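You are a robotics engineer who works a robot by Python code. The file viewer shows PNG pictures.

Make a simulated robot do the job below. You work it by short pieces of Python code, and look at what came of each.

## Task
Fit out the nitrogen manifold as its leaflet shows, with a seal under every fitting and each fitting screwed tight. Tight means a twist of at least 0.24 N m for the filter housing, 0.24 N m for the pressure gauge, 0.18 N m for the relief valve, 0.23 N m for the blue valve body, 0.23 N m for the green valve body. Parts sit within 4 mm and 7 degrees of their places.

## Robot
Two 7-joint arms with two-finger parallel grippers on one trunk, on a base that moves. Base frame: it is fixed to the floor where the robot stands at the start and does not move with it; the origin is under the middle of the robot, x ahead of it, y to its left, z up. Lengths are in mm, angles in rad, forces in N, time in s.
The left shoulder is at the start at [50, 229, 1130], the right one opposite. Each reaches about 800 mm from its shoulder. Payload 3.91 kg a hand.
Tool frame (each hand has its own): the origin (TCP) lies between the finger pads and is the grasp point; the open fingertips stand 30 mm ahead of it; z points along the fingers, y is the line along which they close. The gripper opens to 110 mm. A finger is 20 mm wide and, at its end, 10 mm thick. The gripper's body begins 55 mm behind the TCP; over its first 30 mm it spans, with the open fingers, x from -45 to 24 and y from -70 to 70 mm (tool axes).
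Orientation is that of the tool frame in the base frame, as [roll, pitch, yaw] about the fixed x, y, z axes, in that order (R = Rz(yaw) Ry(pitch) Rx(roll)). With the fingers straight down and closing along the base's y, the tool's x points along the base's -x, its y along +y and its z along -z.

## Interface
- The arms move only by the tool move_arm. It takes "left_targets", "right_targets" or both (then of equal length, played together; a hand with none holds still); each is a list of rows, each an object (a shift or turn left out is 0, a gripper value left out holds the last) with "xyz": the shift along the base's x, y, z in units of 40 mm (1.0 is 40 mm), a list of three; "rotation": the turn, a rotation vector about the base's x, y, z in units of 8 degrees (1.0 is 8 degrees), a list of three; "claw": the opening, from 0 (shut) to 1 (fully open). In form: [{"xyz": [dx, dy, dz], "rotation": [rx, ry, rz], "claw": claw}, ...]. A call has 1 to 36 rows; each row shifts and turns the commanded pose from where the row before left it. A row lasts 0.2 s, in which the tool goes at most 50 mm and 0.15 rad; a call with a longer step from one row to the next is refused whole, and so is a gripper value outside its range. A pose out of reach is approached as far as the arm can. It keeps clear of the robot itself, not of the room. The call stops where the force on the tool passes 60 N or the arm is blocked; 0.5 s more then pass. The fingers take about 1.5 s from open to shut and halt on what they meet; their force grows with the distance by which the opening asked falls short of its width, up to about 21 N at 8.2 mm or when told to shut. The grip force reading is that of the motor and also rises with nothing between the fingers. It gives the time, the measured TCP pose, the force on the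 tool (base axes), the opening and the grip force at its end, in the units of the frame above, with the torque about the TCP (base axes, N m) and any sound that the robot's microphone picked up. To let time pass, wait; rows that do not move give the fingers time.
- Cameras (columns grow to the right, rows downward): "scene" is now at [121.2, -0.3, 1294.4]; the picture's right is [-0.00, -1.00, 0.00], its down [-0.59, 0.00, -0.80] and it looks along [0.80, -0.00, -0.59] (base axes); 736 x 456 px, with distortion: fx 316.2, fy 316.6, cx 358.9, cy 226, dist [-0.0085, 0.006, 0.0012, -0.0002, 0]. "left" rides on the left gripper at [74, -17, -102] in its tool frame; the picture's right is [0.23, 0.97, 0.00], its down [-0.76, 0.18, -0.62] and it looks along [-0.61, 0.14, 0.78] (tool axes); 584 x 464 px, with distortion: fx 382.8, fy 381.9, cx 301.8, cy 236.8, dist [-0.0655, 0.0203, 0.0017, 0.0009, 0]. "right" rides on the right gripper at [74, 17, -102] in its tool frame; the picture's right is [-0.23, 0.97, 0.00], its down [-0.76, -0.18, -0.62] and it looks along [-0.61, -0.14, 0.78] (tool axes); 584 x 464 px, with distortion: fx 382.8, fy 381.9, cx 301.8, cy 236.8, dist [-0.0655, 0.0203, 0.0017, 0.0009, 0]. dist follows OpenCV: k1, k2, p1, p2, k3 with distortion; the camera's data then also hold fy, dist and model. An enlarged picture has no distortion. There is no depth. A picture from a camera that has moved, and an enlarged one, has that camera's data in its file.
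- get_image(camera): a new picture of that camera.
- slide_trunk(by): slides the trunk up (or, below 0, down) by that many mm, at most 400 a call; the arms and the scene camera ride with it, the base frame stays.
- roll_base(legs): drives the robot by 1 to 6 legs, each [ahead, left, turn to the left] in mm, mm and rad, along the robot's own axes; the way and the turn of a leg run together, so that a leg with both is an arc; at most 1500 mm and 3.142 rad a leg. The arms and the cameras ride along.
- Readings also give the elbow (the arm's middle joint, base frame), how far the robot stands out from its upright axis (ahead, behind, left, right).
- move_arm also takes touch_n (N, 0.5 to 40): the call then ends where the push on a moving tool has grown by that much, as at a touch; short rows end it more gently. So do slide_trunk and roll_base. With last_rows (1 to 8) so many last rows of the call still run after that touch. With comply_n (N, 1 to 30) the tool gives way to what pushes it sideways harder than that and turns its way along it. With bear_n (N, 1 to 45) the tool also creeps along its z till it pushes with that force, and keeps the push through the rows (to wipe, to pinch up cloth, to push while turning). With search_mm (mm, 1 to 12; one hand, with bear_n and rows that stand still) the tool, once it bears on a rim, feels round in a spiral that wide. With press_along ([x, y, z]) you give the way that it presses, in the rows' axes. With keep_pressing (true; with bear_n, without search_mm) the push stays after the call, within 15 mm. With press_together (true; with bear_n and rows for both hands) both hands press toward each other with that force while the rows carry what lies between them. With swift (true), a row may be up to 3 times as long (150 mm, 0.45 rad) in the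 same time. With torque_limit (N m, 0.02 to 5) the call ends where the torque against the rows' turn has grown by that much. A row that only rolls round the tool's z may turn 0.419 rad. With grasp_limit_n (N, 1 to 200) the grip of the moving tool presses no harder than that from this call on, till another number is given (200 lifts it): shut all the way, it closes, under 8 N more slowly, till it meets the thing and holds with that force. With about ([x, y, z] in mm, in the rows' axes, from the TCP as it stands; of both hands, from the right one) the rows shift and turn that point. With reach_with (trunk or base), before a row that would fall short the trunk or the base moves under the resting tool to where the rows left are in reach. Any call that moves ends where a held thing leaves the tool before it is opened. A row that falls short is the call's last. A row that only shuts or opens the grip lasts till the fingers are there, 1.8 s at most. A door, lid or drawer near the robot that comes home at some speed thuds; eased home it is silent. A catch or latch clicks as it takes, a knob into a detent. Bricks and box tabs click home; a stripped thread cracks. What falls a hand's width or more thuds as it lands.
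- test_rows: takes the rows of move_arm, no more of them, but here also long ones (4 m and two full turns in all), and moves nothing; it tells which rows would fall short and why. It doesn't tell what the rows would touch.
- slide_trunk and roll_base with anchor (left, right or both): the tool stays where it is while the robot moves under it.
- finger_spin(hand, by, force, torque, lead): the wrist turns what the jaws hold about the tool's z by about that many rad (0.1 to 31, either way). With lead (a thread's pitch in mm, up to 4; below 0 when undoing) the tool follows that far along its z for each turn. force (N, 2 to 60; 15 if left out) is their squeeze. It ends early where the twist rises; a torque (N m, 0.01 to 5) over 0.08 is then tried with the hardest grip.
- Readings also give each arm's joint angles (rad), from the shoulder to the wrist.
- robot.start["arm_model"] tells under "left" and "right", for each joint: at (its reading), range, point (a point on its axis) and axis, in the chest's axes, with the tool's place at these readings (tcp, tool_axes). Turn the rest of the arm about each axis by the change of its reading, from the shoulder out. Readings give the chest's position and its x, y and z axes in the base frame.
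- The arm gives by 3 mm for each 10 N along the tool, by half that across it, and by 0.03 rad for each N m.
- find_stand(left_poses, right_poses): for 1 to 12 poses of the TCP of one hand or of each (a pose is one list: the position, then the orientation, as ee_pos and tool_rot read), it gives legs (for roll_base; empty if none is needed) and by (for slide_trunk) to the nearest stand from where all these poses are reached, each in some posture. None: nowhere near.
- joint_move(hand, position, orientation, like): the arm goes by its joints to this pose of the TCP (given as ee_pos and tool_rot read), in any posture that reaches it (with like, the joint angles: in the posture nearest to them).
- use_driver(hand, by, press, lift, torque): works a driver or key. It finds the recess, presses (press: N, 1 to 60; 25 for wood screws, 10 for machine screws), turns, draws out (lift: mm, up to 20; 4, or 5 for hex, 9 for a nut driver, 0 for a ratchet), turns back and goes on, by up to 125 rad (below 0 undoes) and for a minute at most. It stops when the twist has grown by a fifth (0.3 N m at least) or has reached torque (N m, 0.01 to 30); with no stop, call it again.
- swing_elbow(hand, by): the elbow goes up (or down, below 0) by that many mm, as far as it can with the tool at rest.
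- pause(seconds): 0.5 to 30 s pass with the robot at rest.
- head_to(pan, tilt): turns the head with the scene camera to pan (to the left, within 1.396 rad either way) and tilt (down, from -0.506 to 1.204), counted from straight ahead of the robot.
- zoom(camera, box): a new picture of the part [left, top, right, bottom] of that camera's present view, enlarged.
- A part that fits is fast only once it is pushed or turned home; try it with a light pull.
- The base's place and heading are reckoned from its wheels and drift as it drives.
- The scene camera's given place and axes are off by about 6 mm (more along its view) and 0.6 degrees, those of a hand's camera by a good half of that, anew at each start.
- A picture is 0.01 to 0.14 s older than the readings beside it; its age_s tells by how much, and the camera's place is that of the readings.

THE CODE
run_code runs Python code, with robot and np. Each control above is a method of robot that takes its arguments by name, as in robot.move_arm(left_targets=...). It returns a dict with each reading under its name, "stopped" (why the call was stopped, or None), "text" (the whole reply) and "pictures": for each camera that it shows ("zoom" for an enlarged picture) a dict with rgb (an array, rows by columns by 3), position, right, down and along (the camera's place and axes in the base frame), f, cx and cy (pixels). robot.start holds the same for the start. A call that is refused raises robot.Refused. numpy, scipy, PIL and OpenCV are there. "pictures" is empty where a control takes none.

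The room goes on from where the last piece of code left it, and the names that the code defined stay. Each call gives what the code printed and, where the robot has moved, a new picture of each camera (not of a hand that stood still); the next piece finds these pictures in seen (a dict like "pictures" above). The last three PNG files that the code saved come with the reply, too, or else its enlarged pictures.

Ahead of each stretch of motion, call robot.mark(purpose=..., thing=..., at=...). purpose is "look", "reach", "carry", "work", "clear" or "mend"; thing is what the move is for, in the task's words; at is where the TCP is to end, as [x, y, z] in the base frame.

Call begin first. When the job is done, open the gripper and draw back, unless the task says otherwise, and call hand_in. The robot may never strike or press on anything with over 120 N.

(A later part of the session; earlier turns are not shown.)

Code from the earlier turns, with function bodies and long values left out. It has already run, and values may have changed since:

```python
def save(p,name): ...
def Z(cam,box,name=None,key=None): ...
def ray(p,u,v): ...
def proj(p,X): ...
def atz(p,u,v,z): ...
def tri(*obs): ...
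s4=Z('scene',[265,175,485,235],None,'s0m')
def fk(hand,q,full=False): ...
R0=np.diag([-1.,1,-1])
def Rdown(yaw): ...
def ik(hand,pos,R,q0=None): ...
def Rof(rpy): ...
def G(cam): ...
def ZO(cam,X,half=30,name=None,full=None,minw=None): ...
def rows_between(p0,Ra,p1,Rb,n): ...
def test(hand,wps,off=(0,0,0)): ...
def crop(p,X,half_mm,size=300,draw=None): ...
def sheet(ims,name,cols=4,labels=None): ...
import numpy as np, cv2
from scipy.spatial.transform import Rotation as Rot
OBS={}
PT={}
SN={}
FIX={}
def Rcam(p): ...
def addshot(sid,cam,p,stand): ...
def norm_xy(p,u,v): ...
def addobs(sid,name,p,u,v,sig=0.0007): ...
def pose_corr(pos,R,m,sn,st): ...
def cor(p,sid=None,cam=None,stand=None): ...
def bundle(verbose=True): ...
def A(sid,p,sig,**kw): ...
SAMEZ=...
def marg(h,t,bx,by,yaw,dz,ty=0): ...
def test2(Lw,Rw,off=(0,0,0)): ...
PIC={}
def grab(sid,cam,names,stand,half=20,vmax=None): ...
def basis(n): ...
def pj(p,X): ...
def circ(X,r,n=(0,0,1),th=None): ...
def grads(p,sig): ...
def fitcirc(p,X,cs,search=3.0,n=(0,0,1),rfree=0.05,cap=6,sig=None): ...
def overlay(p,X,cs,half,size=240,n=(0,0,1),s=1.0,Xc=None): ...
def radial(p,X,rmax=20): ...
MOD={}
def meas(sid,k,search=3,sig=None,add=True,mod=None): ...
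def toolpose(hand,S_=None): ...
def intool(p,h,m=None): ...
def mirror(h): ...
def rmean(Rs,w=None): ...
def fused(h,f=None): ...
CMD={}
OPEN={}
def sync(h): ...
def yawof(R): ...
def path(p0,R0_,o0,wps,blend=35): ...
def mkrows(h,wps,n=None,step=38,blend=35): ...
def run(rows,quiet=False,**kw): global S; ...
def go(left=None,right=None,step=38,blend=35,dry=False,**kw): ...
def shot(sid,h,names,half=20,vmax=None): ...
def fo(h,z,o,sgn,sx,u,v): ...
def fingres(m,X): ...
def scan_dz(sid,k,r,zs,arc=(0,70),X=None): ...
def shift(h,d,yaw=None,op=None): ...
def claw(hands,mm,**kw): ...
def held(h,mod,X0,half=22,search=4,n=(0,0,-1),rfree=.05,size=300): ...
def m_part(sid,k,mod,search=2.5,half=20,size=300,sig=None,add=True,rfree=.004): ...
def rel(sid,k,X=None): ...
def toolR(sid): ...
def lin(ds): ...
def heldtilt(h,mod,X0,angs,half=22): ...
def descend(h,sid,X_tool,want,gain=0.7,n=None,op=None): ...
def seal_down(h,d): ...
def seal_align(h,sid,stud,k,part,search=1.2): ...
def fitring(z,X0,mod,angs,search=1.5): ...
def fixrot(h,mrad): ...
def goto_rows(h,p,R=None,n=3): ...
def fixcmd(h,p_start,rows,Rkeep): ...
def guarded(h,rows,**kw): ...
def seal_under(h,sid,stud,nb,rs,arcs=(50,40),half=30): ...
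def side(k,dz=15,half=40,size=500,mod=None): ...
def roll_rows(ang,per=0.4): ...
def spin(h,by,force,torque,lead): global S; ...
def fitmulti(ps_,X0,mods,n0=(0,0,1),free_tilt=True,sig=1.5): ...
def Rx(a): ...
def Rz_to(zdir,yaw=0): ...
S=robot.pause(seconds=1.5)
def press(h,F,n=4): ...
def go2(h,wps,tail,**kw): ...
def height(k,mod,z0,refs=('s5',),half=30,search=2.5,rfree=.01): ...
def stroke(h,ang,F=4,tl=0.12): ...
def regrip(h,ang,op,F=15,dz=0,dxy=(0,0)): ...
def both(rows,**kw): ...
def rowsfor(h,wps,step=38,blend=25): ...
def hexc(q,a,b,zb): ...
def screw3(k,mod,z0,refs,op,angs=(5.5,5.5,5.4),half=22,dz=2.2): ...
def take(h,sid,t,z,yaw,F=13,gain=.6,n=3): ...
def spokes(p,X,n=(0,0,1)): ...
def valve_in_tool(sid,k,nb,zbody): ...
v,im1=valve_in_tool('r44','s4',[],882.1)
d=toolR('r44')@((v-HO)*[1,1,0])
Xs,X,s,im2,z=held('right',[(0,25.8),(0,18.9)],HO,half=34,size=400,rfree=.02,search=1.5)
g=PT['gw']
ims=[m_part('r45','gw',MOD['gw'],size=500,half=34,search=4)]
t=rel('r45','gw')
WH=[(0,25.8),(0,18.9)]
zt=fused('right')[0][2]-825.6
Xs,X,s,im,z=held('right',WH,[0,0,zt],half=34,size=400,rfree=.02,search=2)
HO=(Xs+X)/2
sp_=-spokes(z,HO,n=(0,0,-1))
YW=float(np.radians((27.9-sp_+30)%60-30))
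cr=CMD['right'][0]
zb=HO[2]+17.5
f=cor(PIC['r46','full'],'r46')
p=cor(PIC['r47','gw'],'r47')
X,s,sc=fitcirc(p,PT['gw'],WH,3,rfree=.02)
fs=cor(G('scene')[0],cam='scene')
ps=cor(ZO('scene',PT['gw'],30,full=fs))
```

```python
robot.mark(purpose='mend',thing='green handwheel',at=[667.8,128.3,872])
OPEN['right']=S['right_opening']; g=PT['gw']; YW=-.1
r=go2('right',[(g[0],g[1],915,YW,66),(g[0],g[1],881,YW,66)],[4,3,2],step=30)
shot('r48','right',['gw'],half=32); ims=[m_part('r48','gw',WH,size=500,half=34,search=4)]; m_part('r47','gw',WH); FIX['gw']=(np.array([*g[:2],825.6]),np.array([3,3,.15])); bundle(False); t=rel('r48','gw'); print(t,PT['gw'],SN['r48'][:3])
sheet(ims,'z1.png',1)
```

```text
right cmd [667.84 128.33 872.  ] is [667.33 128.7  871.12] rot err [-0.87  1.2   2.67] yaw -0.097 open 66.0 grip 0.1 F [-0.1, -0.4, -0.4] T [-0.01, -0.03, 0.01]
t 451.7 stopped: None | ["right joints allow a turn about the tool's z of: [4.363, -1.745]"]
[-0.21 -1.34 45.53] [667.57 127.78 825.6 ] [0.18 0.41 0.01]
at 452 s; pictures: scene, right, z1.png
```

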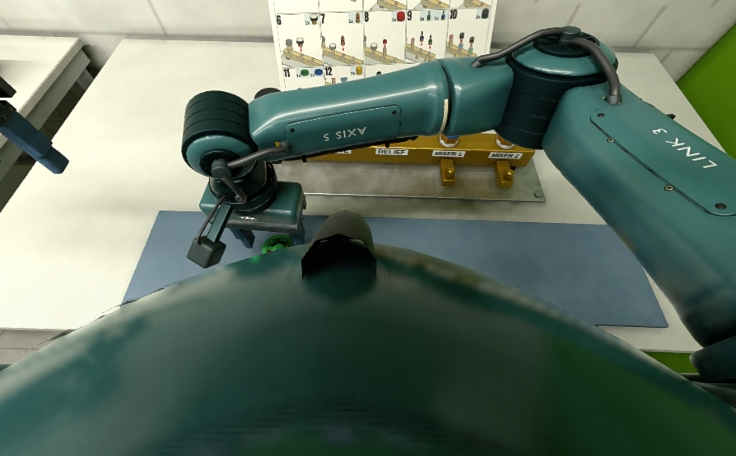

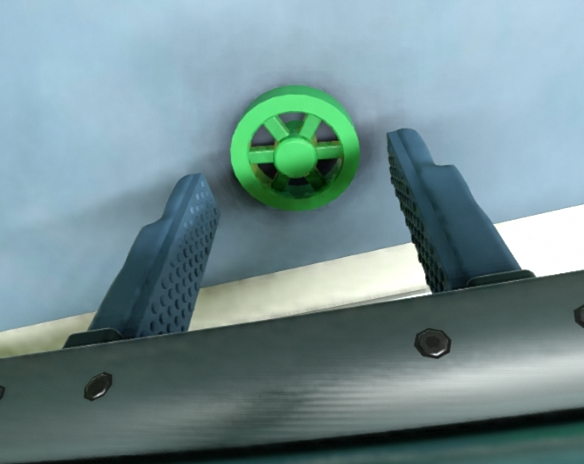

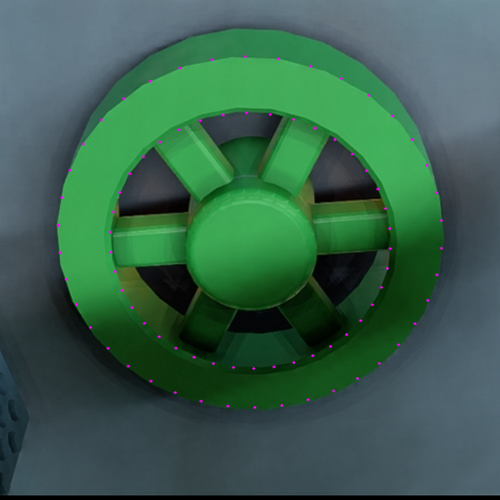

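```python
robot.mark(purpose='mend',thing='green handwheel',at=[667.6,127.8,839.6])
r=take('right','r48',t,839.8,YW,gain=.7)
zt=fused('right')[0][2]-825.6; Xs,X,s,im,z=held('right',WH,[0,0,zt],half=34,size=400,rfree=.02,search=2); print(Xs,X,s,zt); HO=(Xs+X)/2
sp_=-spokes(z,HO,n=(0,0,-1)); YW=float(np.radians((27.9-sp_+30)%60-30)); print('spokes',sp_,YW)
assert 48<S['right_opening']<53
robot.mark(purpose='carry',thing='green handwheel to the green valve body',at=[858.7,-255.7,990])
cr=CMD['right'][0]; s=PT['s5']-Rdown(YW)@(HO*[1,1,0])-[.2,.3,0]; zb=HO[2]+17.5
r=go2('right',[(cr[0]+4,cr[1]-8,872,-.1),(705,-170,890,0),(750,-250,1012,YW),(s[0],s[1],1016,YW),(s[0],s[1],967+zb,YW)],[3,2.5,2,1.2,.8,.5,.3],step=34)
if not r['stopped']:
    v,im1=valve_in_tool('r49','s5',[],882.1)
    Xs,X,s,im2,z=held('right',WH,HO,half=34,size=400,rfree=.02,search=1.5); print(Xs,X,s); HO=(Xs+X)/2
    d=toolR('r49')@((v-HO)*[1,1,0]); print(d)
    sheet([im1,im2,side('s5',75,35,400)],'z1.png',3)
```

```text
right cmd [667.9  127.38 839.8 ] is [666.34 127.97 839.97] rot err [-0.25  0.86  2.59] yaw -0.097 open 51.0 grip 11.3 F [0.2, 0.3, 0.1] T [-0.01, 0.0, 0.0]
t 453.5 stopped: None | ["right joints allow a turn about the tool's z of: [4.538, -1.745]"]
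[-0.81 -0.02 13.87] [-0.75 -0.01 13.78] 0.9992059789664877 14.372077361431252
spokes 17.831582382779644 0.17572703788629732
right cmd [ 858.19 -256.12  988.03] is [ 858.31 -257.52  988.13] rot err [-1.48 -0.76 -5.36] yaw 0.17 open 50.5 grip 10.9 F [-0.5, 0.3, 0.8] T [-0.01, -0.01, -0.02]
t 459.1 stopped: None | ["right joints allow a turn about the tool's z of: [5.585, -0.349]"]
valve by picture [-1.4   0.52 33.03] by readings [-1.13  1.7  33.03] 1.002
[-0.69 -0.   13.64] [-0.8  -0.03 13.81] 1.0015510539318515
[ 0.56  0.64 -0.  ]
at 459 s; pictures: scene, right, z1.png
```

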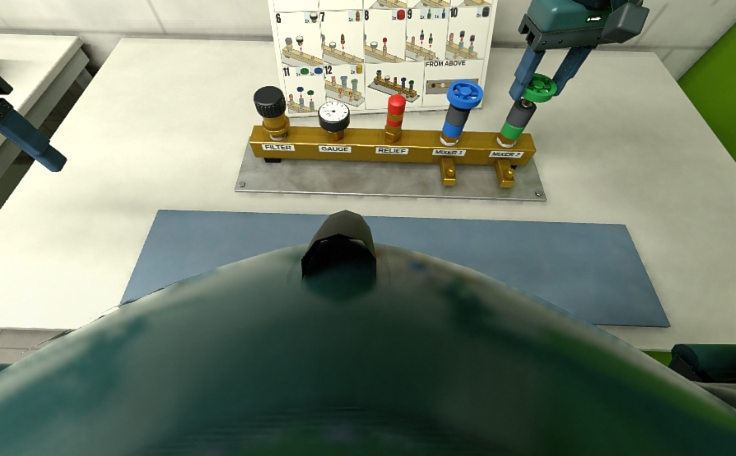

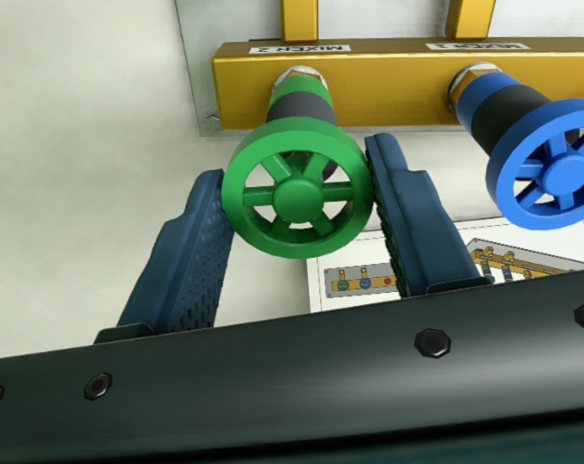

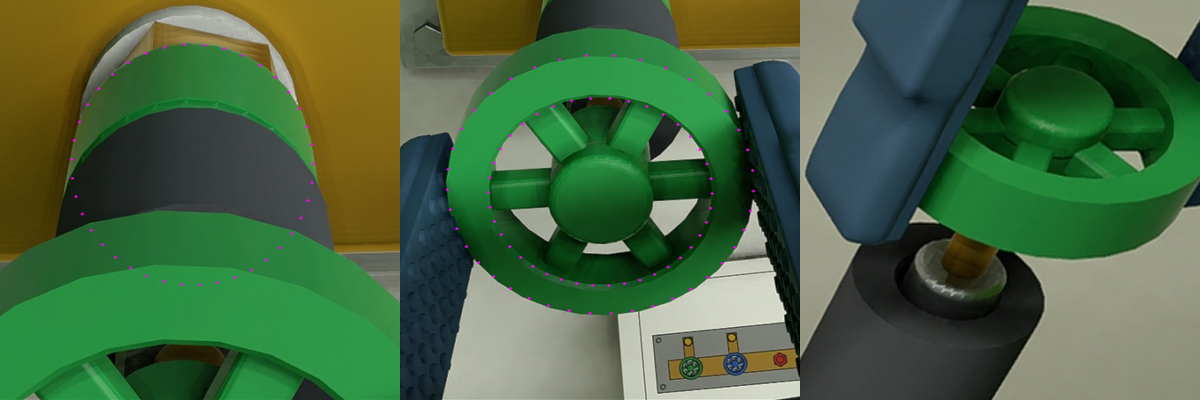

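```python
robot.mark(purpose='carry',thing='green handwheel onto the green valve body',at=[858.6,-255.8,973])
r=guarded('right',lin([(.3,.3,-.5),(0,0,-1.5),(0,0,-2),(0,0,-2)]+[(0,0,-2.8)]*5),touch_n=8)
Xs,X,s,im2,z=held('right',WH,HO,half=34,size=400,rfree=.02,search=1.5); print(Xs,X,s)
sheet([im2,side('s5',65,35,400)],'z1.png',2)
```

```text
right cmd [ 858.49 -255.82  968.03] is [ 858.66 -255.63  972.83] rot err [ 1.06 -0.72 -2.53] yaw 0.173 open 50.5 grip 11.4 F [-0.7, 1.2, -0.9] T [0.01, -0.02, 0.05]
t 461.6 stopped: stopped in row 9 (right hand): the force on the tool changed by as much as was asked; the commanded pose now lies on the row's line, as far along as the tool got | ["right joints allow a turn about the tool's z of: [5.585, -0.349]", 'heard: snap', "stopped in row 9 (right hand): the force on the tool changed by as much as was asked; the commanded pose now lies on the row's line, as far along as the tool got"]
[-0.46  0.   12.59] [-1.03 -0.15 13.47] 1.008236808336838
at 462 s; pictures: scene, right, z1.png
```

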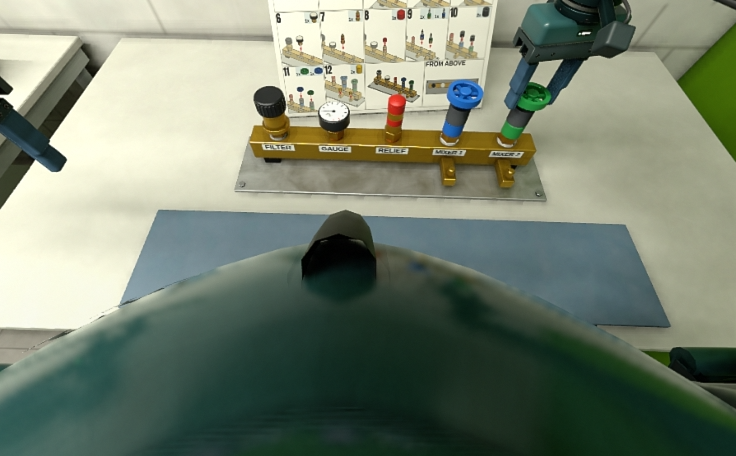

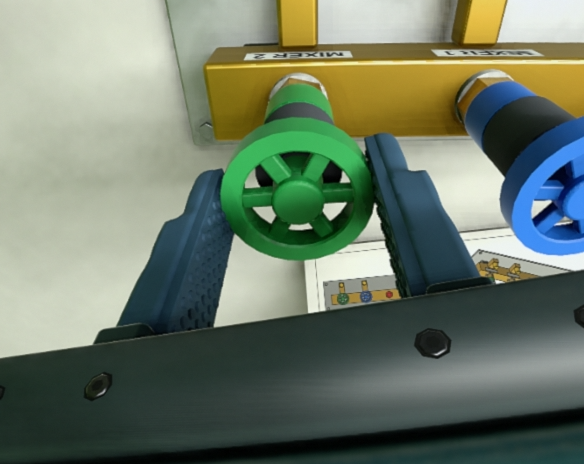

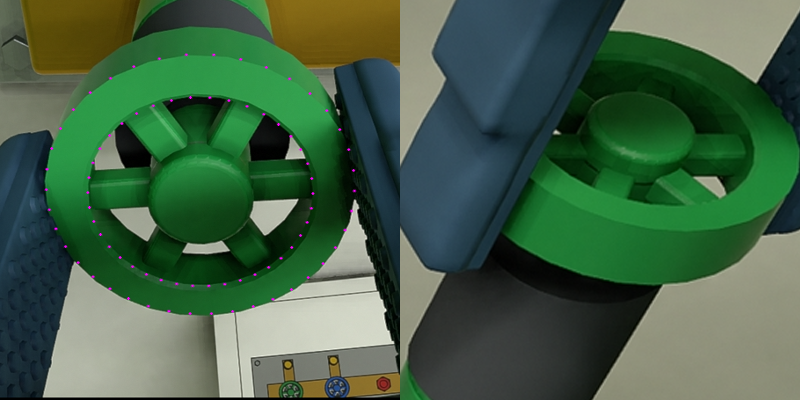

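```python
PT['t1']=np.array([801.,-153.6,853]);PT['t2']=np.array([797.3,-253.6,853])
print([k for k in PIC if k[1] in ('t1','t2','y1','y2')])
t1=tri((cor(PIC['r1','t1'],'r1'),290,236),(cor(s4,'s0'),501,234)); t2=tri((cor(PIC['r1','t2'],'r1'),281,233),(cor(PIC['s2','full'],'s2'),510.5,171)); print(t1,t2)
PT['t1']=t1[0]; PT['t2']=t1[0]+PT['s5']-PT['s4']
MOD['t1']=MOD['t2']=[(0,4.4),(-1.6,6,(0,100))]; MOD['y1']=MOD['y2']=[(0,8.6),(-1.8,10.4,'far')]
ks=[k for k in PIC if k[1] in ('t1','t2') and k[0] in ('r1','r2','s1','s2')]
ims=[overlay(cor(PIC[k],k[0]),PT[k[1]],MOD[k[1]]+[(-14,6)],16,300,Xc=PT[k[1]]-[0,0,6]) for k in ks]
ky=[k for k in PIC if k[1] in ('y1','y2') and k[0] in ('r8','r28','r0','s0b')]
ims+=[overlay(cor(PIC[k],k[0]),PT[k[1]],MOD[k[1]]+[(-19,10.4)],20,300,Xc=PT[k[1]]-[0,0,8]) for k in ky]
sheet(ims,'z1.png',4,ks+ky)
```

```text
[('s0', 'y1'), ('s0', 'y2'), ('l0', 'y1'), ('l0', 'y2'), ('r0', 'y1'), ('r0', 'y2'), ('s0b', 'y1'), ('s0b', 'y2'), ('s1', 'y1'), ('s1', 'y2'), ('s1', 't1'), ('s1', 't2'), ('l1', 't1'), ('r1', 't1'), ('r1', 't2'), ('s2', 't1'), ('s2', 't2'), ('r2', 't1'), ('r2', 't2'), ('r8', 'y1'), ('r28', 'y1'), ('r28', 'y2')]
(array([ 800.8 , -154.14,  854.98]), [0.7, 0.7]) (array([ 801.79, -255.8 ,  847.94]), [0.01, 0.01])
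at 462 s; pictures: z1.png
```

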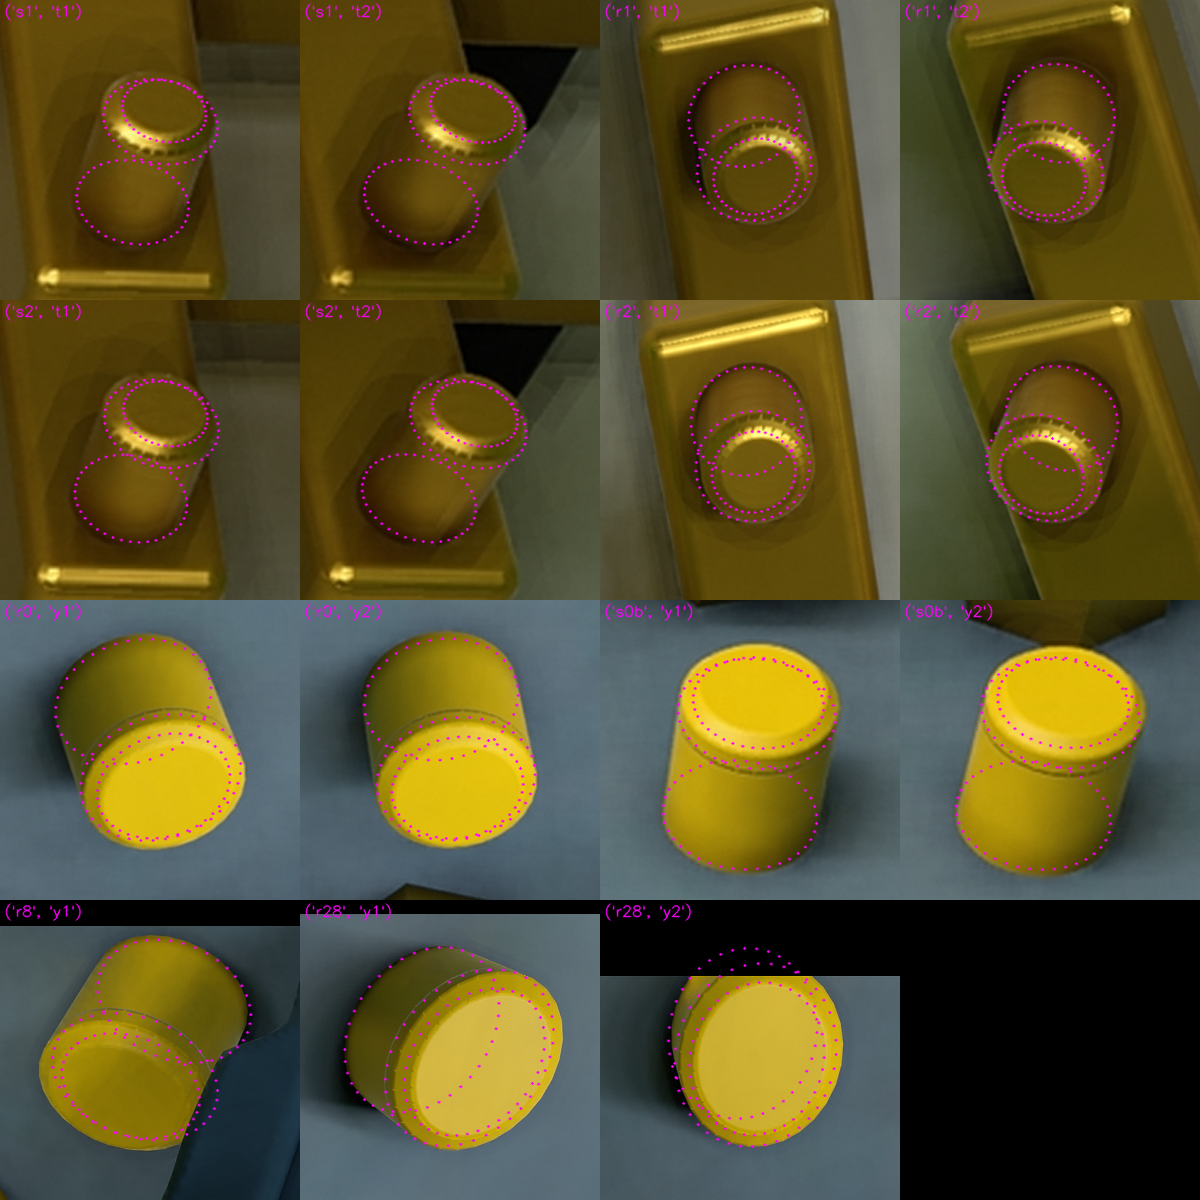

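```python
YC=[(-1.2,10.55,(180,75)),(-20.8,10.6,(0,70))]; MOD['y1']=MOD['y2']=YC
for key in [q for q in OBS if q[1] in ('y1','y2')]: OBS.pop(key)
PT['y1'][2]=PT['y2'][2]=829
ims=[m_part(k[0],k[1],YC,search=1.5,size=300,half=22,rfree=.01) for k in ky if k not in (('r28','y2'),)]
for k in ('y1','y2'): FIX[k]=(np.array([*PT[k][:2],829.]),np.array([3,3,.2]))
TM=[(-1.3,6.2,(180,80)),(-14.7,6.2,(0,70))]; MOD['t1']=MOD['t2']=TM
PT['t1'][2]=PT['t2'][2]=855.3
ims+=[m_part(k[0],k[1],TM,search=1,size=300,half=16,rfree=.01) for k in ks]
SAMEZ.append(['t1','t2']); bundle(False); sheet(ims,'z1.png',5); print(PT['y1'],PT['y2'],PT['t1'],PT['t2'],PT['t1']-PT['s4'],PT['t2']-PT['s5'])
TH=np.radians(18)
def Rlean(yaw): return Rot.from_euler('z',yaw).as_matrix()@Rot.from_euler('y',-TH).as_matrix()@R0
print(Rlean(0)[:,2])
CT=np.array([0,0,30.])   # tool point that is set on the cap's axis, 4.8 mm above its foot
def tcp_for(foot,yaw): return np.array(foot)+[0,0,4.8]-Rlean(yaw)@CT
for yw in (0,-.5,-.9,-1.3):
    for k,t_ in (('y2','t2'),('y1','t1')):
        a=tcp_for([*PT[k][:2],808.2],yw); b=tcp_for([*PT[t_][:2],840.6],0); print(yw,k,end=' ')
        go(right=[(858,-256,1010,.17),(720,-190,960,Rlean(yw)),(*(a+[10,0,45]),Rlean(yw)),(*a,Rlean(yw)),(*(a+[15,0,50]),Rlean(yw)),(*(b+[-10,0,30]),Rlean(0)),(*b,Rlean(0))],dry=True,step=44)
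```

```text
[601.47 -95.63 829.01] [ 607.74 -154.88  829.01] [ 800.72 -153.55  855.58] [ 797.29 -253.59  855.59] [-61.88   2.22 -24.48] [-61.93   2.13 -24.44]
[ 0.31  0.   -0.95]
0 y2 TEST 16 right hand would fall short: row 7, 8, 9 (row 7: joint 4 at its end (1 is at the shoulder); short by 35.0 mm and 0.0 rad; another posture of the arm reaches the last pose; with reach_with the robot looks for a place from which the rows are in reach)
0 y1 TEST 17 right hand would fall short: row 7, 8, 9, 10 (row 7: joint 4 at its end (1 is at the shoulder); short by 16.0 mm and 0.0 rad; another posture of the arm reaches the last pose; with reach_with the robot looks for a place from which the rows are in reach)
-0.5 y2 TEST 18 right hand would fall short: row 9, 10, 11 (row 9: joint 4 at its end (1 is at the shoulder); short by 32.0 mm and 0.0 rad; another posture of the arm reaches the last pose; with reach_with the robot looks for a place from which the rows are in reach)
-0.5 y1 TEST 18 right hand would fall short: row 10 (row 10: joint 4 at its end (1 is at the shoulder); short by 31.0 mm and 0.0 rad; another posture of the arm reaches the last pose; with reach_with the robot looks for a place from which the rows are in reach)
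-0.9 y2 TEST 21 right hand would fall short: row 12 (row 12: joint 4 at its end (1 is at the shoulder); short by 33.0 mm and 0.0 rad; another posture of the arm reaches the last pose; with reach_with the robot looks for a place from which the rows are in reach)
-0.9 y1 TEST 22 every row is in reach
-1.3 y2 TEST 26 every row is in reach
-1.3 y1 TEST 27 every row is in reach
at 462 s; pictures: scene, z1.png
```

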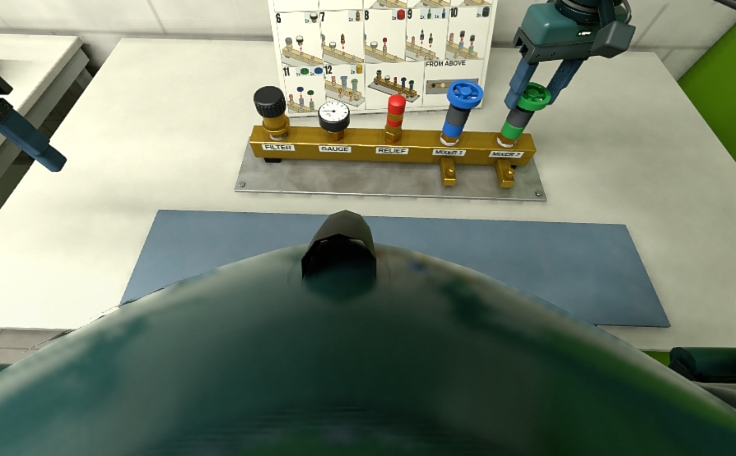

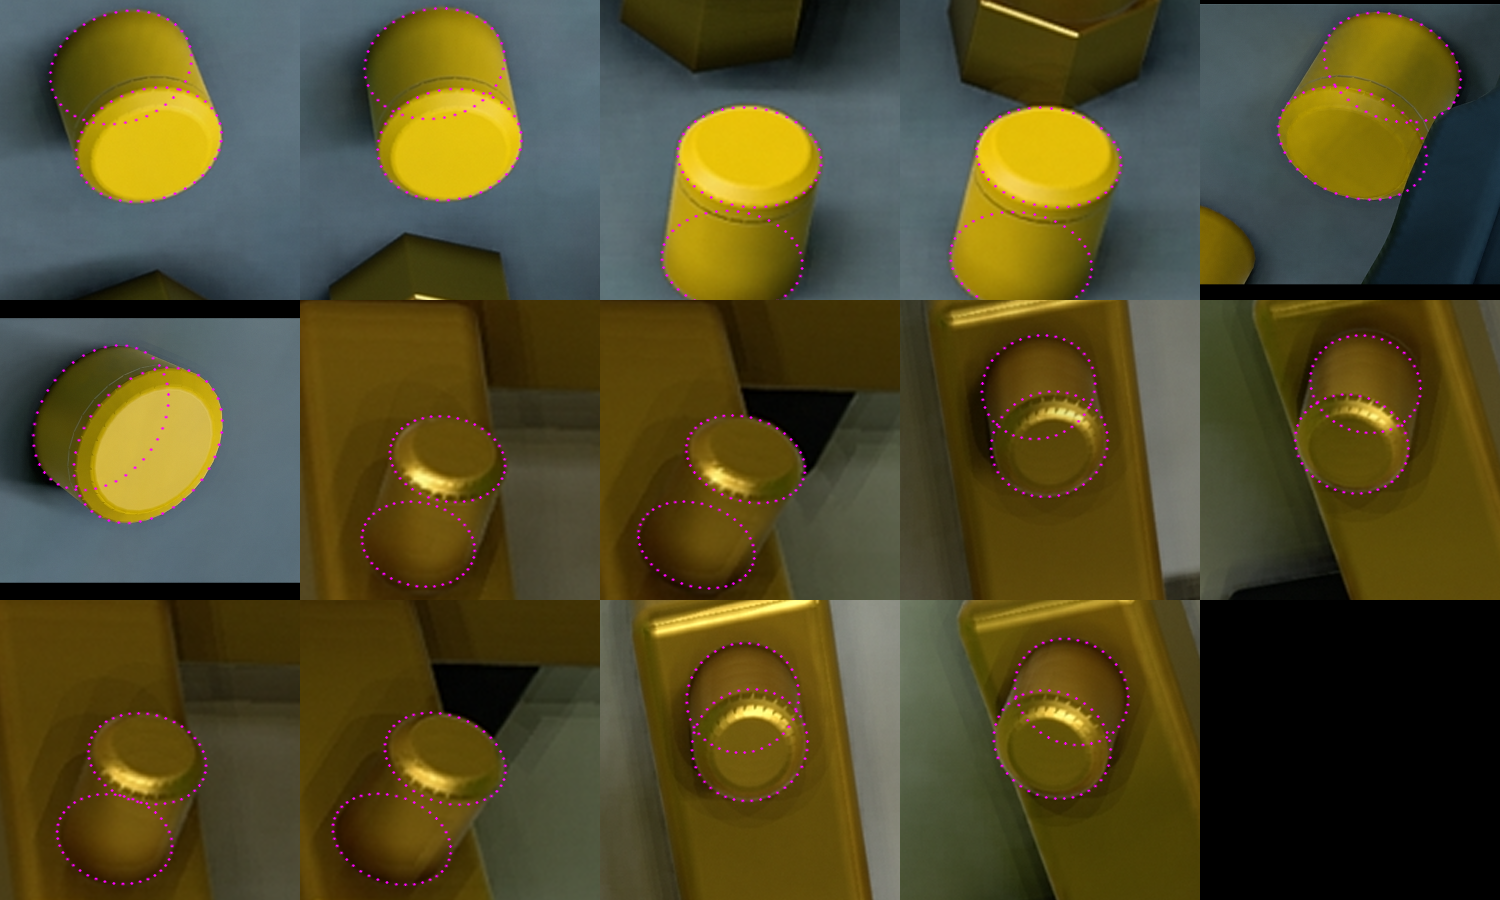

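```python
CT=np.array([2.4,0,30.])
def tcp_for(foot,yaw): return np.array(foot)+[0,0,4.3]-Rlean(yaw)@CT
robot.mark(purpose='clear',thing='green handwheel',at=[858.6,-255.8,1005])
r=claw(['right'],64,quiet=True)
YW=-1.35; a=tcp_for([*PT['y2'][:2],808.2],YW)
robot.mark(purpose='reach',thing='yellow cap',at=list(a+[0,0,26]))
cr=CMD['right'][0]
r=go2('right',[(cr[0],cr[1],1012,.17,64),(780,-225,1000,Rot.from_euler('z',-.4).as_matrix()@Rot.from_euler('y',-.12).as_matrix()@R0,50),(*(a+[35,-5,70]),Rlean(YW),36),(*(a+[0,0,35]),Rlean(YW),36)],[4,3,2],step=40)
print(shot('r50','right',['y1','y2'],half=20)); ims=[m_part('r50','y2',YC,size=450,half=22,search=2.5,rfree=.01)]; bundle(False)
t=rel('r50','y2'); Rt=toolR('r50'); top_want=CT+Rlean(YW).T@np.array([0,0,20.8-4.3]); d=Rt@(t-top_want); print(t,top_want,d,PT['y2'],SN['r50'][:3],S['right_joint angles'])
sheet(ims,'z1.png',1)
```

```text
right cmd [ 606.21 -148.06  867.77] is [ 604.64 -148.71  867.9 ] rot err [-2.06 -2.14  3.78] yaw -1.346 open 36.9 grip 0.0 F [-0.9, -1.0, 0.3] T [0.03, 0.03, 0.0]
t 466.3 stopped: None | ["right joints allow a turn about the tool's z of: [2.967, -3.142]"]
['y2']
[ 5.87  0.52 38.91] [-2.7   0.   14.31] [  0.45   0.6  -26.05] [ 607.44 -154.86  829.06] [ 0.67  0.08 -0.04] [1.499, 0.588, -1.885, 2.466, -1.854, 1.716, 0.113]
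at 466 s; pictures: scene, right, z1.png
```

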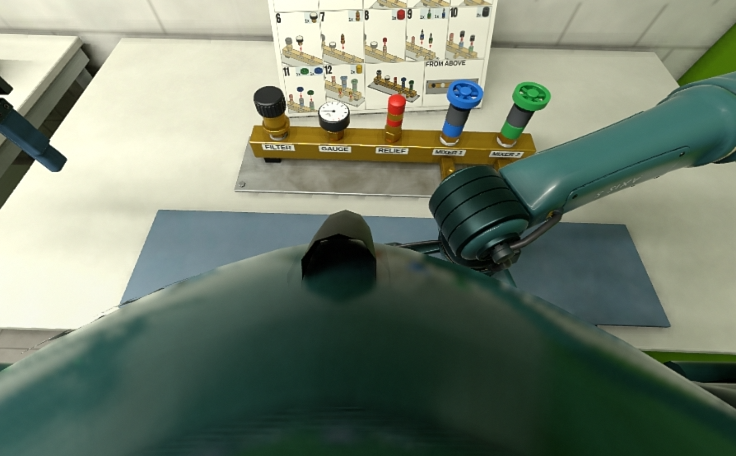

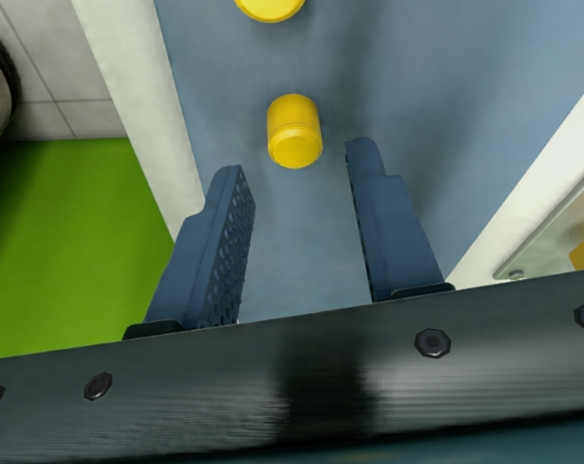

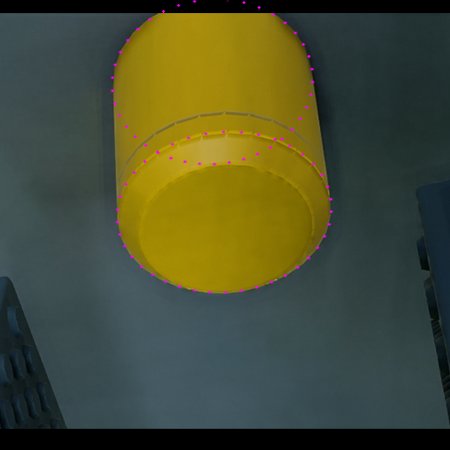

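```python
NT=Rlean(0).T@np.array([0,0,1.])
def ycap_held(X0):
    f,_=G('right'); ft=intool(f,'right'); z=intool(ZO('right',np.array(X0)-NT*10,20,full=ft),'right')
    m=[(-1.2,10.55,(180,75)),(-20.8,10.6,(0,65))]; X,s,sc=fitcirc(z,X0,m,2,n=NT,rfree=.02); Xs=z['position']+(X-z['position'])/s
    # keep the known height along the cap's axis
    o=z['position']; v=X-o; Xh=o+v*((np.array(X0)-o)@NT)/(v@NT)
    return Xh,Xs,s,overlay(z,X,m,20,400,n=NT,s=s,Xc=X-NT*10)
def ypick(sid,k,d):
    robot.mark(purpose='reach',thing='yellow cap',at=list(CMD['right'][0]+d))
    pr=CMD['right'][0]+d*[.4,.4,1]
    r=run({'right':goto_rows('right',pr,None,3)+[{'claw':0}]},grasp_limit_n=13)
    p,R=fused('right'); X0=R.T@(PT[k]-p); Xh,Xs,s,im=ycap_held(X0); print('cap top in tool',X0,Xh,Xs,s); return Xh,im
def ycarry(t_,Xh,yw,name):
    foot=Xh-NT*20.8; b=np.array([*PT[t_][:2],859.2])-Rlean(0)@foot-[.2,.3,0]; cr=CMD['right'][0]
    robot.mark(purpose='carry',thing='yellow cap to the %s outlet'%name,at=list(b))
    return go2('right',[(cr[0]+8,cr[1],cr[2]+35,Rlean(yw)),(b[0]-75,b[1]*.8+cr[1]*.2,b[2]+25,Rlean(0)),(b[0],b[1],b[2]+28,Rlean(0)),(b[0],b[1],b[2]+9.5,Rlean(0))],[3,2.5,1.8,1.2,.6,.4])
def yalign(sid,t_,Xh):
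    PT['T']=PT[t_]-[0,0,7]; shot(sid,'right',['T'],half=18); PIC[sid,t_]=PIC[sid,'T']; p=cor(PIC[sid,t_],sid)
    return p
Xh,im=ypick('r50','y2',d); assert 19<S['right_opening']<23
r=ycarry('t2',Xh,YW,'MIXER 2')
if not r['stopped']:
    p=yalign('r51','t2',Xh); Xh2,Xs,s,im2=ycap_held(Xh); print(Xh2,Xs,s)
    sheet([im,im2,overlay(p,PT['t2'],TM,16,400,Xc=PT['T']),side('t2',8,25,400)],'z1.png',2)
```

```text
right cmd [ 606.39 -147.82  841.73] is [ 605.86 -147.34  842.69] rot err [-2.9  -2.42  2.95] yaw -1.347 open 20.0 grip 11.6 F [0.5, 0.2, 0.9] T [0.0, 0.0, -0.03]
t 468.4 stopped: None | ["right joints allow a turn about the tool's z of: [2.967, -3.316]"]
cap top in tool [-3.04 -0.15 15.36] [-3.48 -0.17 15.5 ] [-2.5   0.08 14.01] 1.0107332969622789
right cmd [ 788.94 -253.74  893.66] is [ 788.27 -254.14  893.41] rot err [ 3.49 -0.08 -3.35] yaw -0.003 open 20.0 grip 11.7 F [0.2, -0.1, -0.8] T [-0.01, -0.04, -0.01]
t 473.0 stopped: None | ["right joints allow a turn about the tool's z of: [5.061, -1.047]"]
[-3.34 -0.14 15.45] [-2.45  0.08 14.09] 1.0134374128970898
at 473 s; pictures: scene, right, z1.png
```

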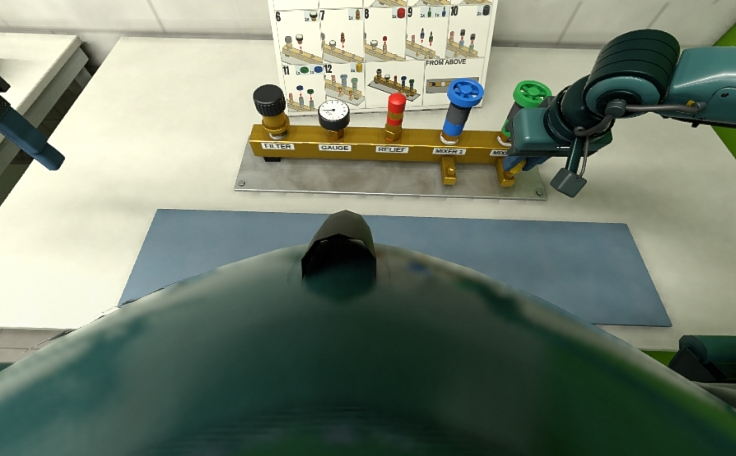

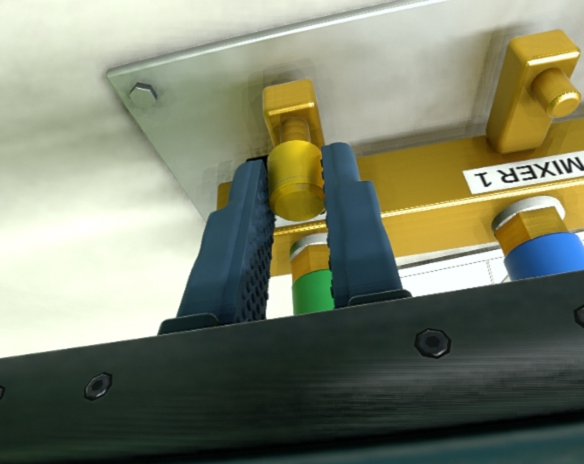

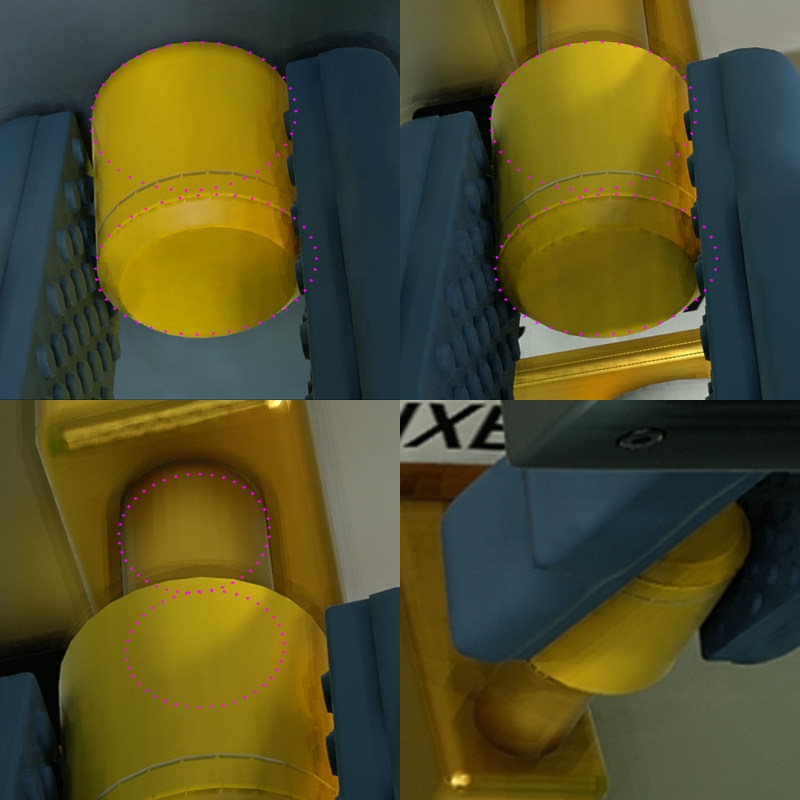

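```python
PT['T']=PT['t1']-[0,0,7]; shot('r51','right',['T'],half=18); PIC['r51','t1']=PIC['r51','T']; p1=cor(PIC['r51','t1'],'r51')
X,s,sc=fitcirc(p1,PT['t1'],[(-1.3,6.2,(180,90)),(-1.5,6.2,(0,60))],1.5,rfree=.01); print(s,X-PT['t1']); u,v=pj(p1,X); addobs('r51','t1',p1,u,v,.001); bundle(False); p1=cor(PIC['r51','t1'],'r51')
print('t1 base',scan_dz('r51','t1',6.2,np.arange(-18,-12,.05),arc=(0,60),X=X)); ims=[overlay(p1,X,[(-1.3,6.2),(-15.3,6.2)],14,450,Xc=PT['T'])]
p=cor(PIC['r51','t2'],'r51'); print('t2 base',scan_dz('r51','t2',6.2,np.arange(-18,-12,.05),arc=(0,60),X=PT['t2']))
ims.append(overlay(p,PT['t2'],[(-1.3,6.2),(-15.3,6.2),(-8,6.2)],14,450,Xc=PT['t2']-[0,0,9])); sheet(ims,'z1.png',2)
foot=Xh2-NT*20.8; dl=toolR('r51')@(rel('r51','t2',PT['t2'])-foot); print(dl,SN['r51'][:3],PT['t1'],PT['t2'])
```

```text
0.961097053830736 [-0.25  0.11 -0.4 ]
t1 base [(-15.25, 0.87), (-14.45, 0.69)]
t2 base [(-16.0, 0.58), (-15.2, 0.66)]
[ 0.74  0.62 -3.76] [ 0.24 -0.04  0.21] [ 800.68 -153.57  855.42] [ 797.24 -253.62  855.43]
at 473 s; pictures: z1.png
```

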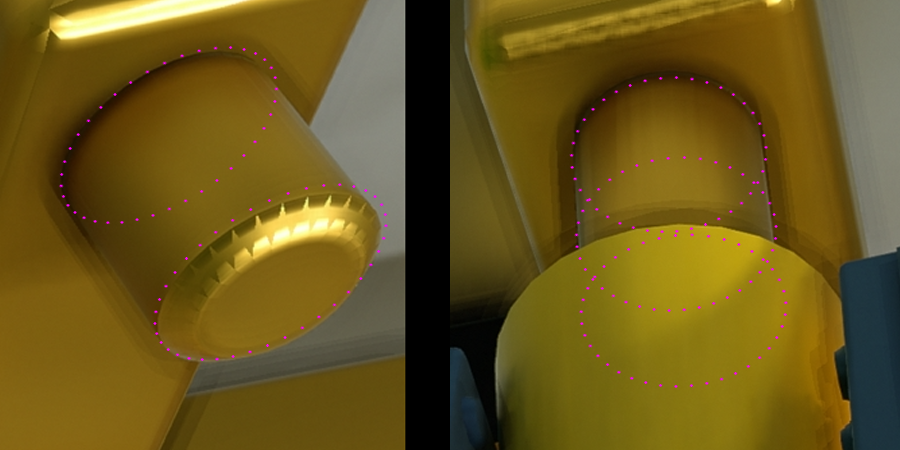

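```python
robot.mark(purpose='carry',thing='yellow cap onto the MIXER 2 outlet',at=[789.3,-253.5,874.5])
r=guarded('right',lin([(.4,.3,-1.5),(0,0,-2),(0,0,-2)]+[(0,0,-3)]*6),touch_n=8)
Xh3,Xs,s,im2=ycap_held(Xh2); print(Xh3,Xs,s)
sheet([im2,side('t2',0,25,400)],'z1.png',2)
```

```text
right cmd [ 789.34 -253.44  870.16] is [ 788.91 -254.37  874.74] rot err [ 3.99 -3.59 -2.26] yaw -0.002 open 20.0 grip 12.3 F [2.0, 0.4, 1.9] T [0.01, -0.04, -0.02]
t 475.7 stopped: stopped in row 9 (right hand): the force on the tool changed by as much as was asked; the commanded pose now lies on the row's line, as far along as the tool got | ["right joints allow a turn about the tool's z of: [5.061, -1.047]", 'heard: snap', "stopped in row 9 (right hand): the force on the tool changed by as much as was asked; the commanded pose now lies on the row's line, as far along as the tool got"]
[-3.75 -0.23 15.58] [-1.97  0.21 12.89] 1.02218518697529
at 476 s; pictures: scene, right, z1.png
```

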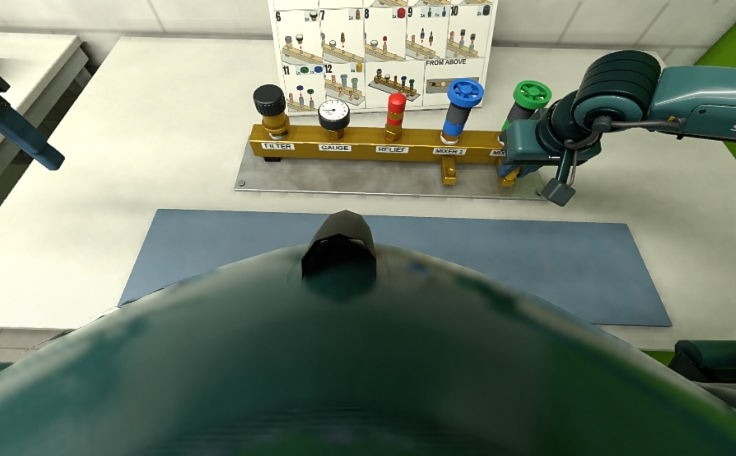

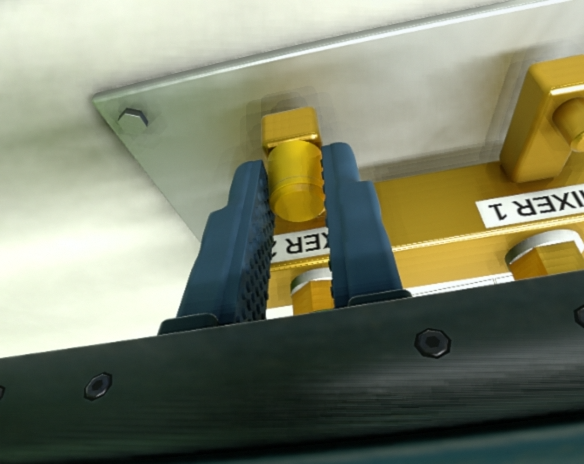

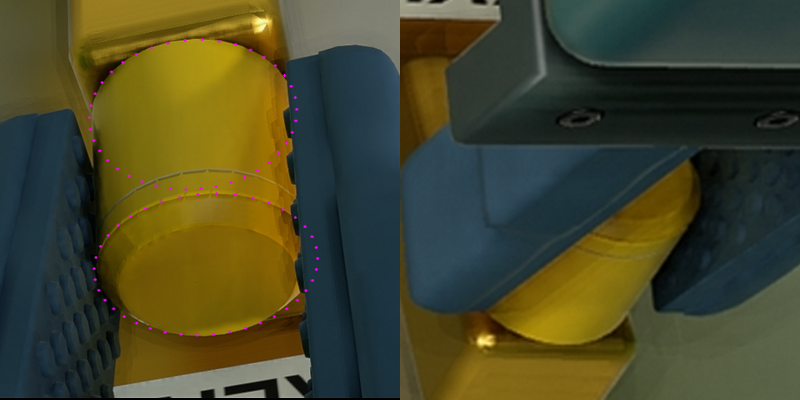

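```python
robot.mark(purpose='clear',thing='yellow cap',at=[775,-253.5,910])
r=claw(['right'],34,quiet=True)
YW=-1.15; a=tcp_for([*PT['y1'][:2],808.2],YW)
robot.mark(purpose='reach',thing='yellow cap',at=list(a+[0,0,26]))
cr=CMD['right'][0]
r=go2('right',[(cr[0]-10,cr[1],cr[2]+42,Rlean(0),34),(715,-205,925,Rlean(-.1),36),(*(a+[30,-12,62]),Rlean(YW),36),(*(a+[0,0,35]),Rlean(YW),36)],[4,3,2],step=40)
PT['T']=PT['y1']-[0,0,10]; shot('r52','right',['T'],half=22); PIC['r52','y1']=PIC['r52','T']; ims=[m_part('r52','y1',YC,size=450,half=24,search=2.5,rfree=.01)]; bundle(False)
t=rel('r52','y1'); Rt=toolR('r52'); top_want=CT+NT*(20.8-4.3); d=Rt@(t-top_want); print(t,top_want,d,PT['y1'],SN['r52'][:3],S['right_joint angles'])
sheet(ims+[side('t2',0,25,450)],'z1.png',2)
```

```text
right cmd [598.47 -89.23 867.77] is [598.38 -90.27 866.46] rot err [ 3.64 -4.26 -2.87] yaw -1.153 open 36.2 grip 0.1 F [-0.2, 0.2, -0.6] T [-0.01, -0.02, 0.01]
t 480.4 stopped: None | ["right joints allow a turn about the tool's z of: [2.967, -1.222]"]
[ 6.14 -0.   37.63] [-2.7   0.   14.31] [ -0.38   1.18 -24.91] [601.27 -95.59 828.99] [ 0.33 -0.13  0.2 ] [1.531, 0.333, -1.869, 2.4, -1.805, 1.702, 0.101]
at 480 s; pictures: scene, right, z1.png
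```

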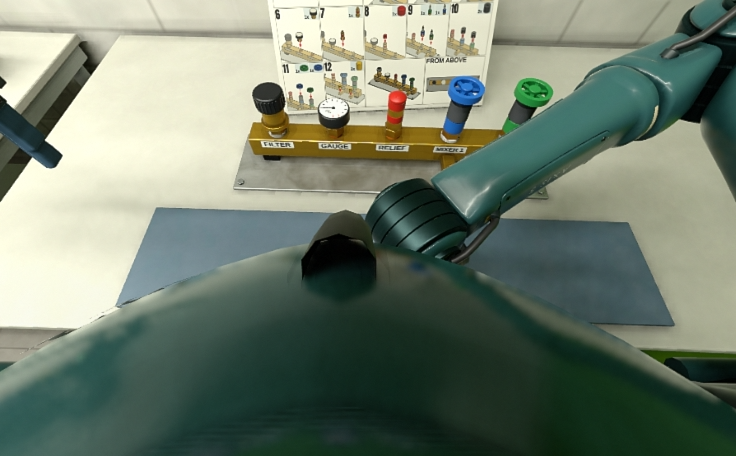

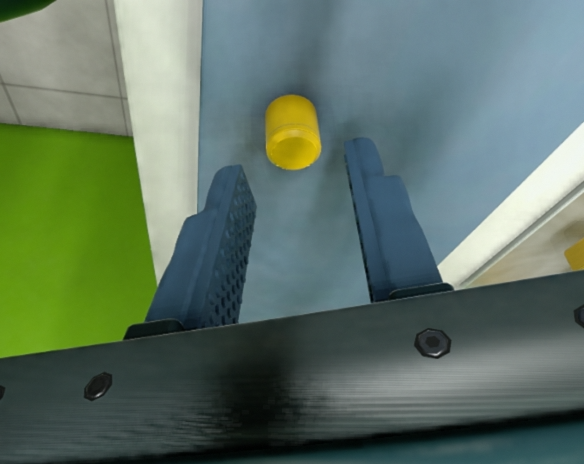

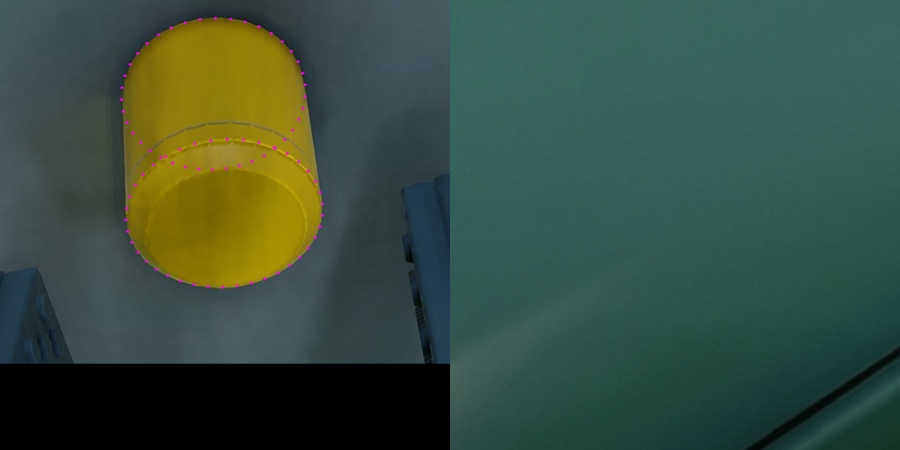

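```python
Xh,im=ypick('r52','y1',d+[0,0,-.8]); assert 19<S['right_opening']<23
r=ycarry('t1',Xh,YW,'MIXER 1')
if not r['stopped']:
    p=yalign('r53','t1',Xh); Xh2,Xs,s,im2=ycap_held(Xh); print(Xh2,Xs,s)
    m=[(-15.3,6.1,(0,80))]; X,s,sc=fitcirc(p,PT['t1'],m,1.2,rfree=.003); X=atz(p,*pj(p,X),PT['t1'][2]); foot=Xh2-NT*20.8
    print('by picture',toolR('r53')@(rel('r53','t1',X)-foot),'by readings',toolR('r53')@(rel('r53','t1',PT['t1'])-foot))
    sheet([im2,overlay(p,X,[(-15.3,6.1),(-8,6.1)],14,400,Xc=PT['T']),side('t1',8,25,400)],'z1.png',3)
```

```text
right cmd [598.32 -88.76 842.06] is [598.44 -91.8  841.46] rot err [ 3.04 -5.36 -3.49] yaw -1.153 open 20.1 grip 11.9 F [0.1, 0.2, -0.5] T [-0.02, 0.01, 0.0]
t 482.5 stopped: None | ["right joints allow a turn about the tool's z of: [2.967, -3.142]"]
cap top in tool [-0.54  0.98 13.29] [-1.41 -0.21 13.57] [-0.34  0.06 11.92] 1.0082119898702167
right cmd [ 794.95 -153.65  892.47] is [ 795.47 -155.92  891.29] rot err [ 2.43  0.49 -1.16] yaw -0.001 open 20.1 grip 11.7 F [0.7, -0.3, -0.9] T [0.01, -0.01, -0.01]
t 487.0 stopped: None | ["right joints allow a turn about the tool's z of: [4.887, -1.222]"]
[-1.39 -0.23 13.56] [-0.18  0.08 11.69] 1.0176690851110468
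by picture [-1.45  2.22 -2.61] by readings [-0.29  2.52 -2.61]
at 487 s; pictures: scene, right, z1.png
```

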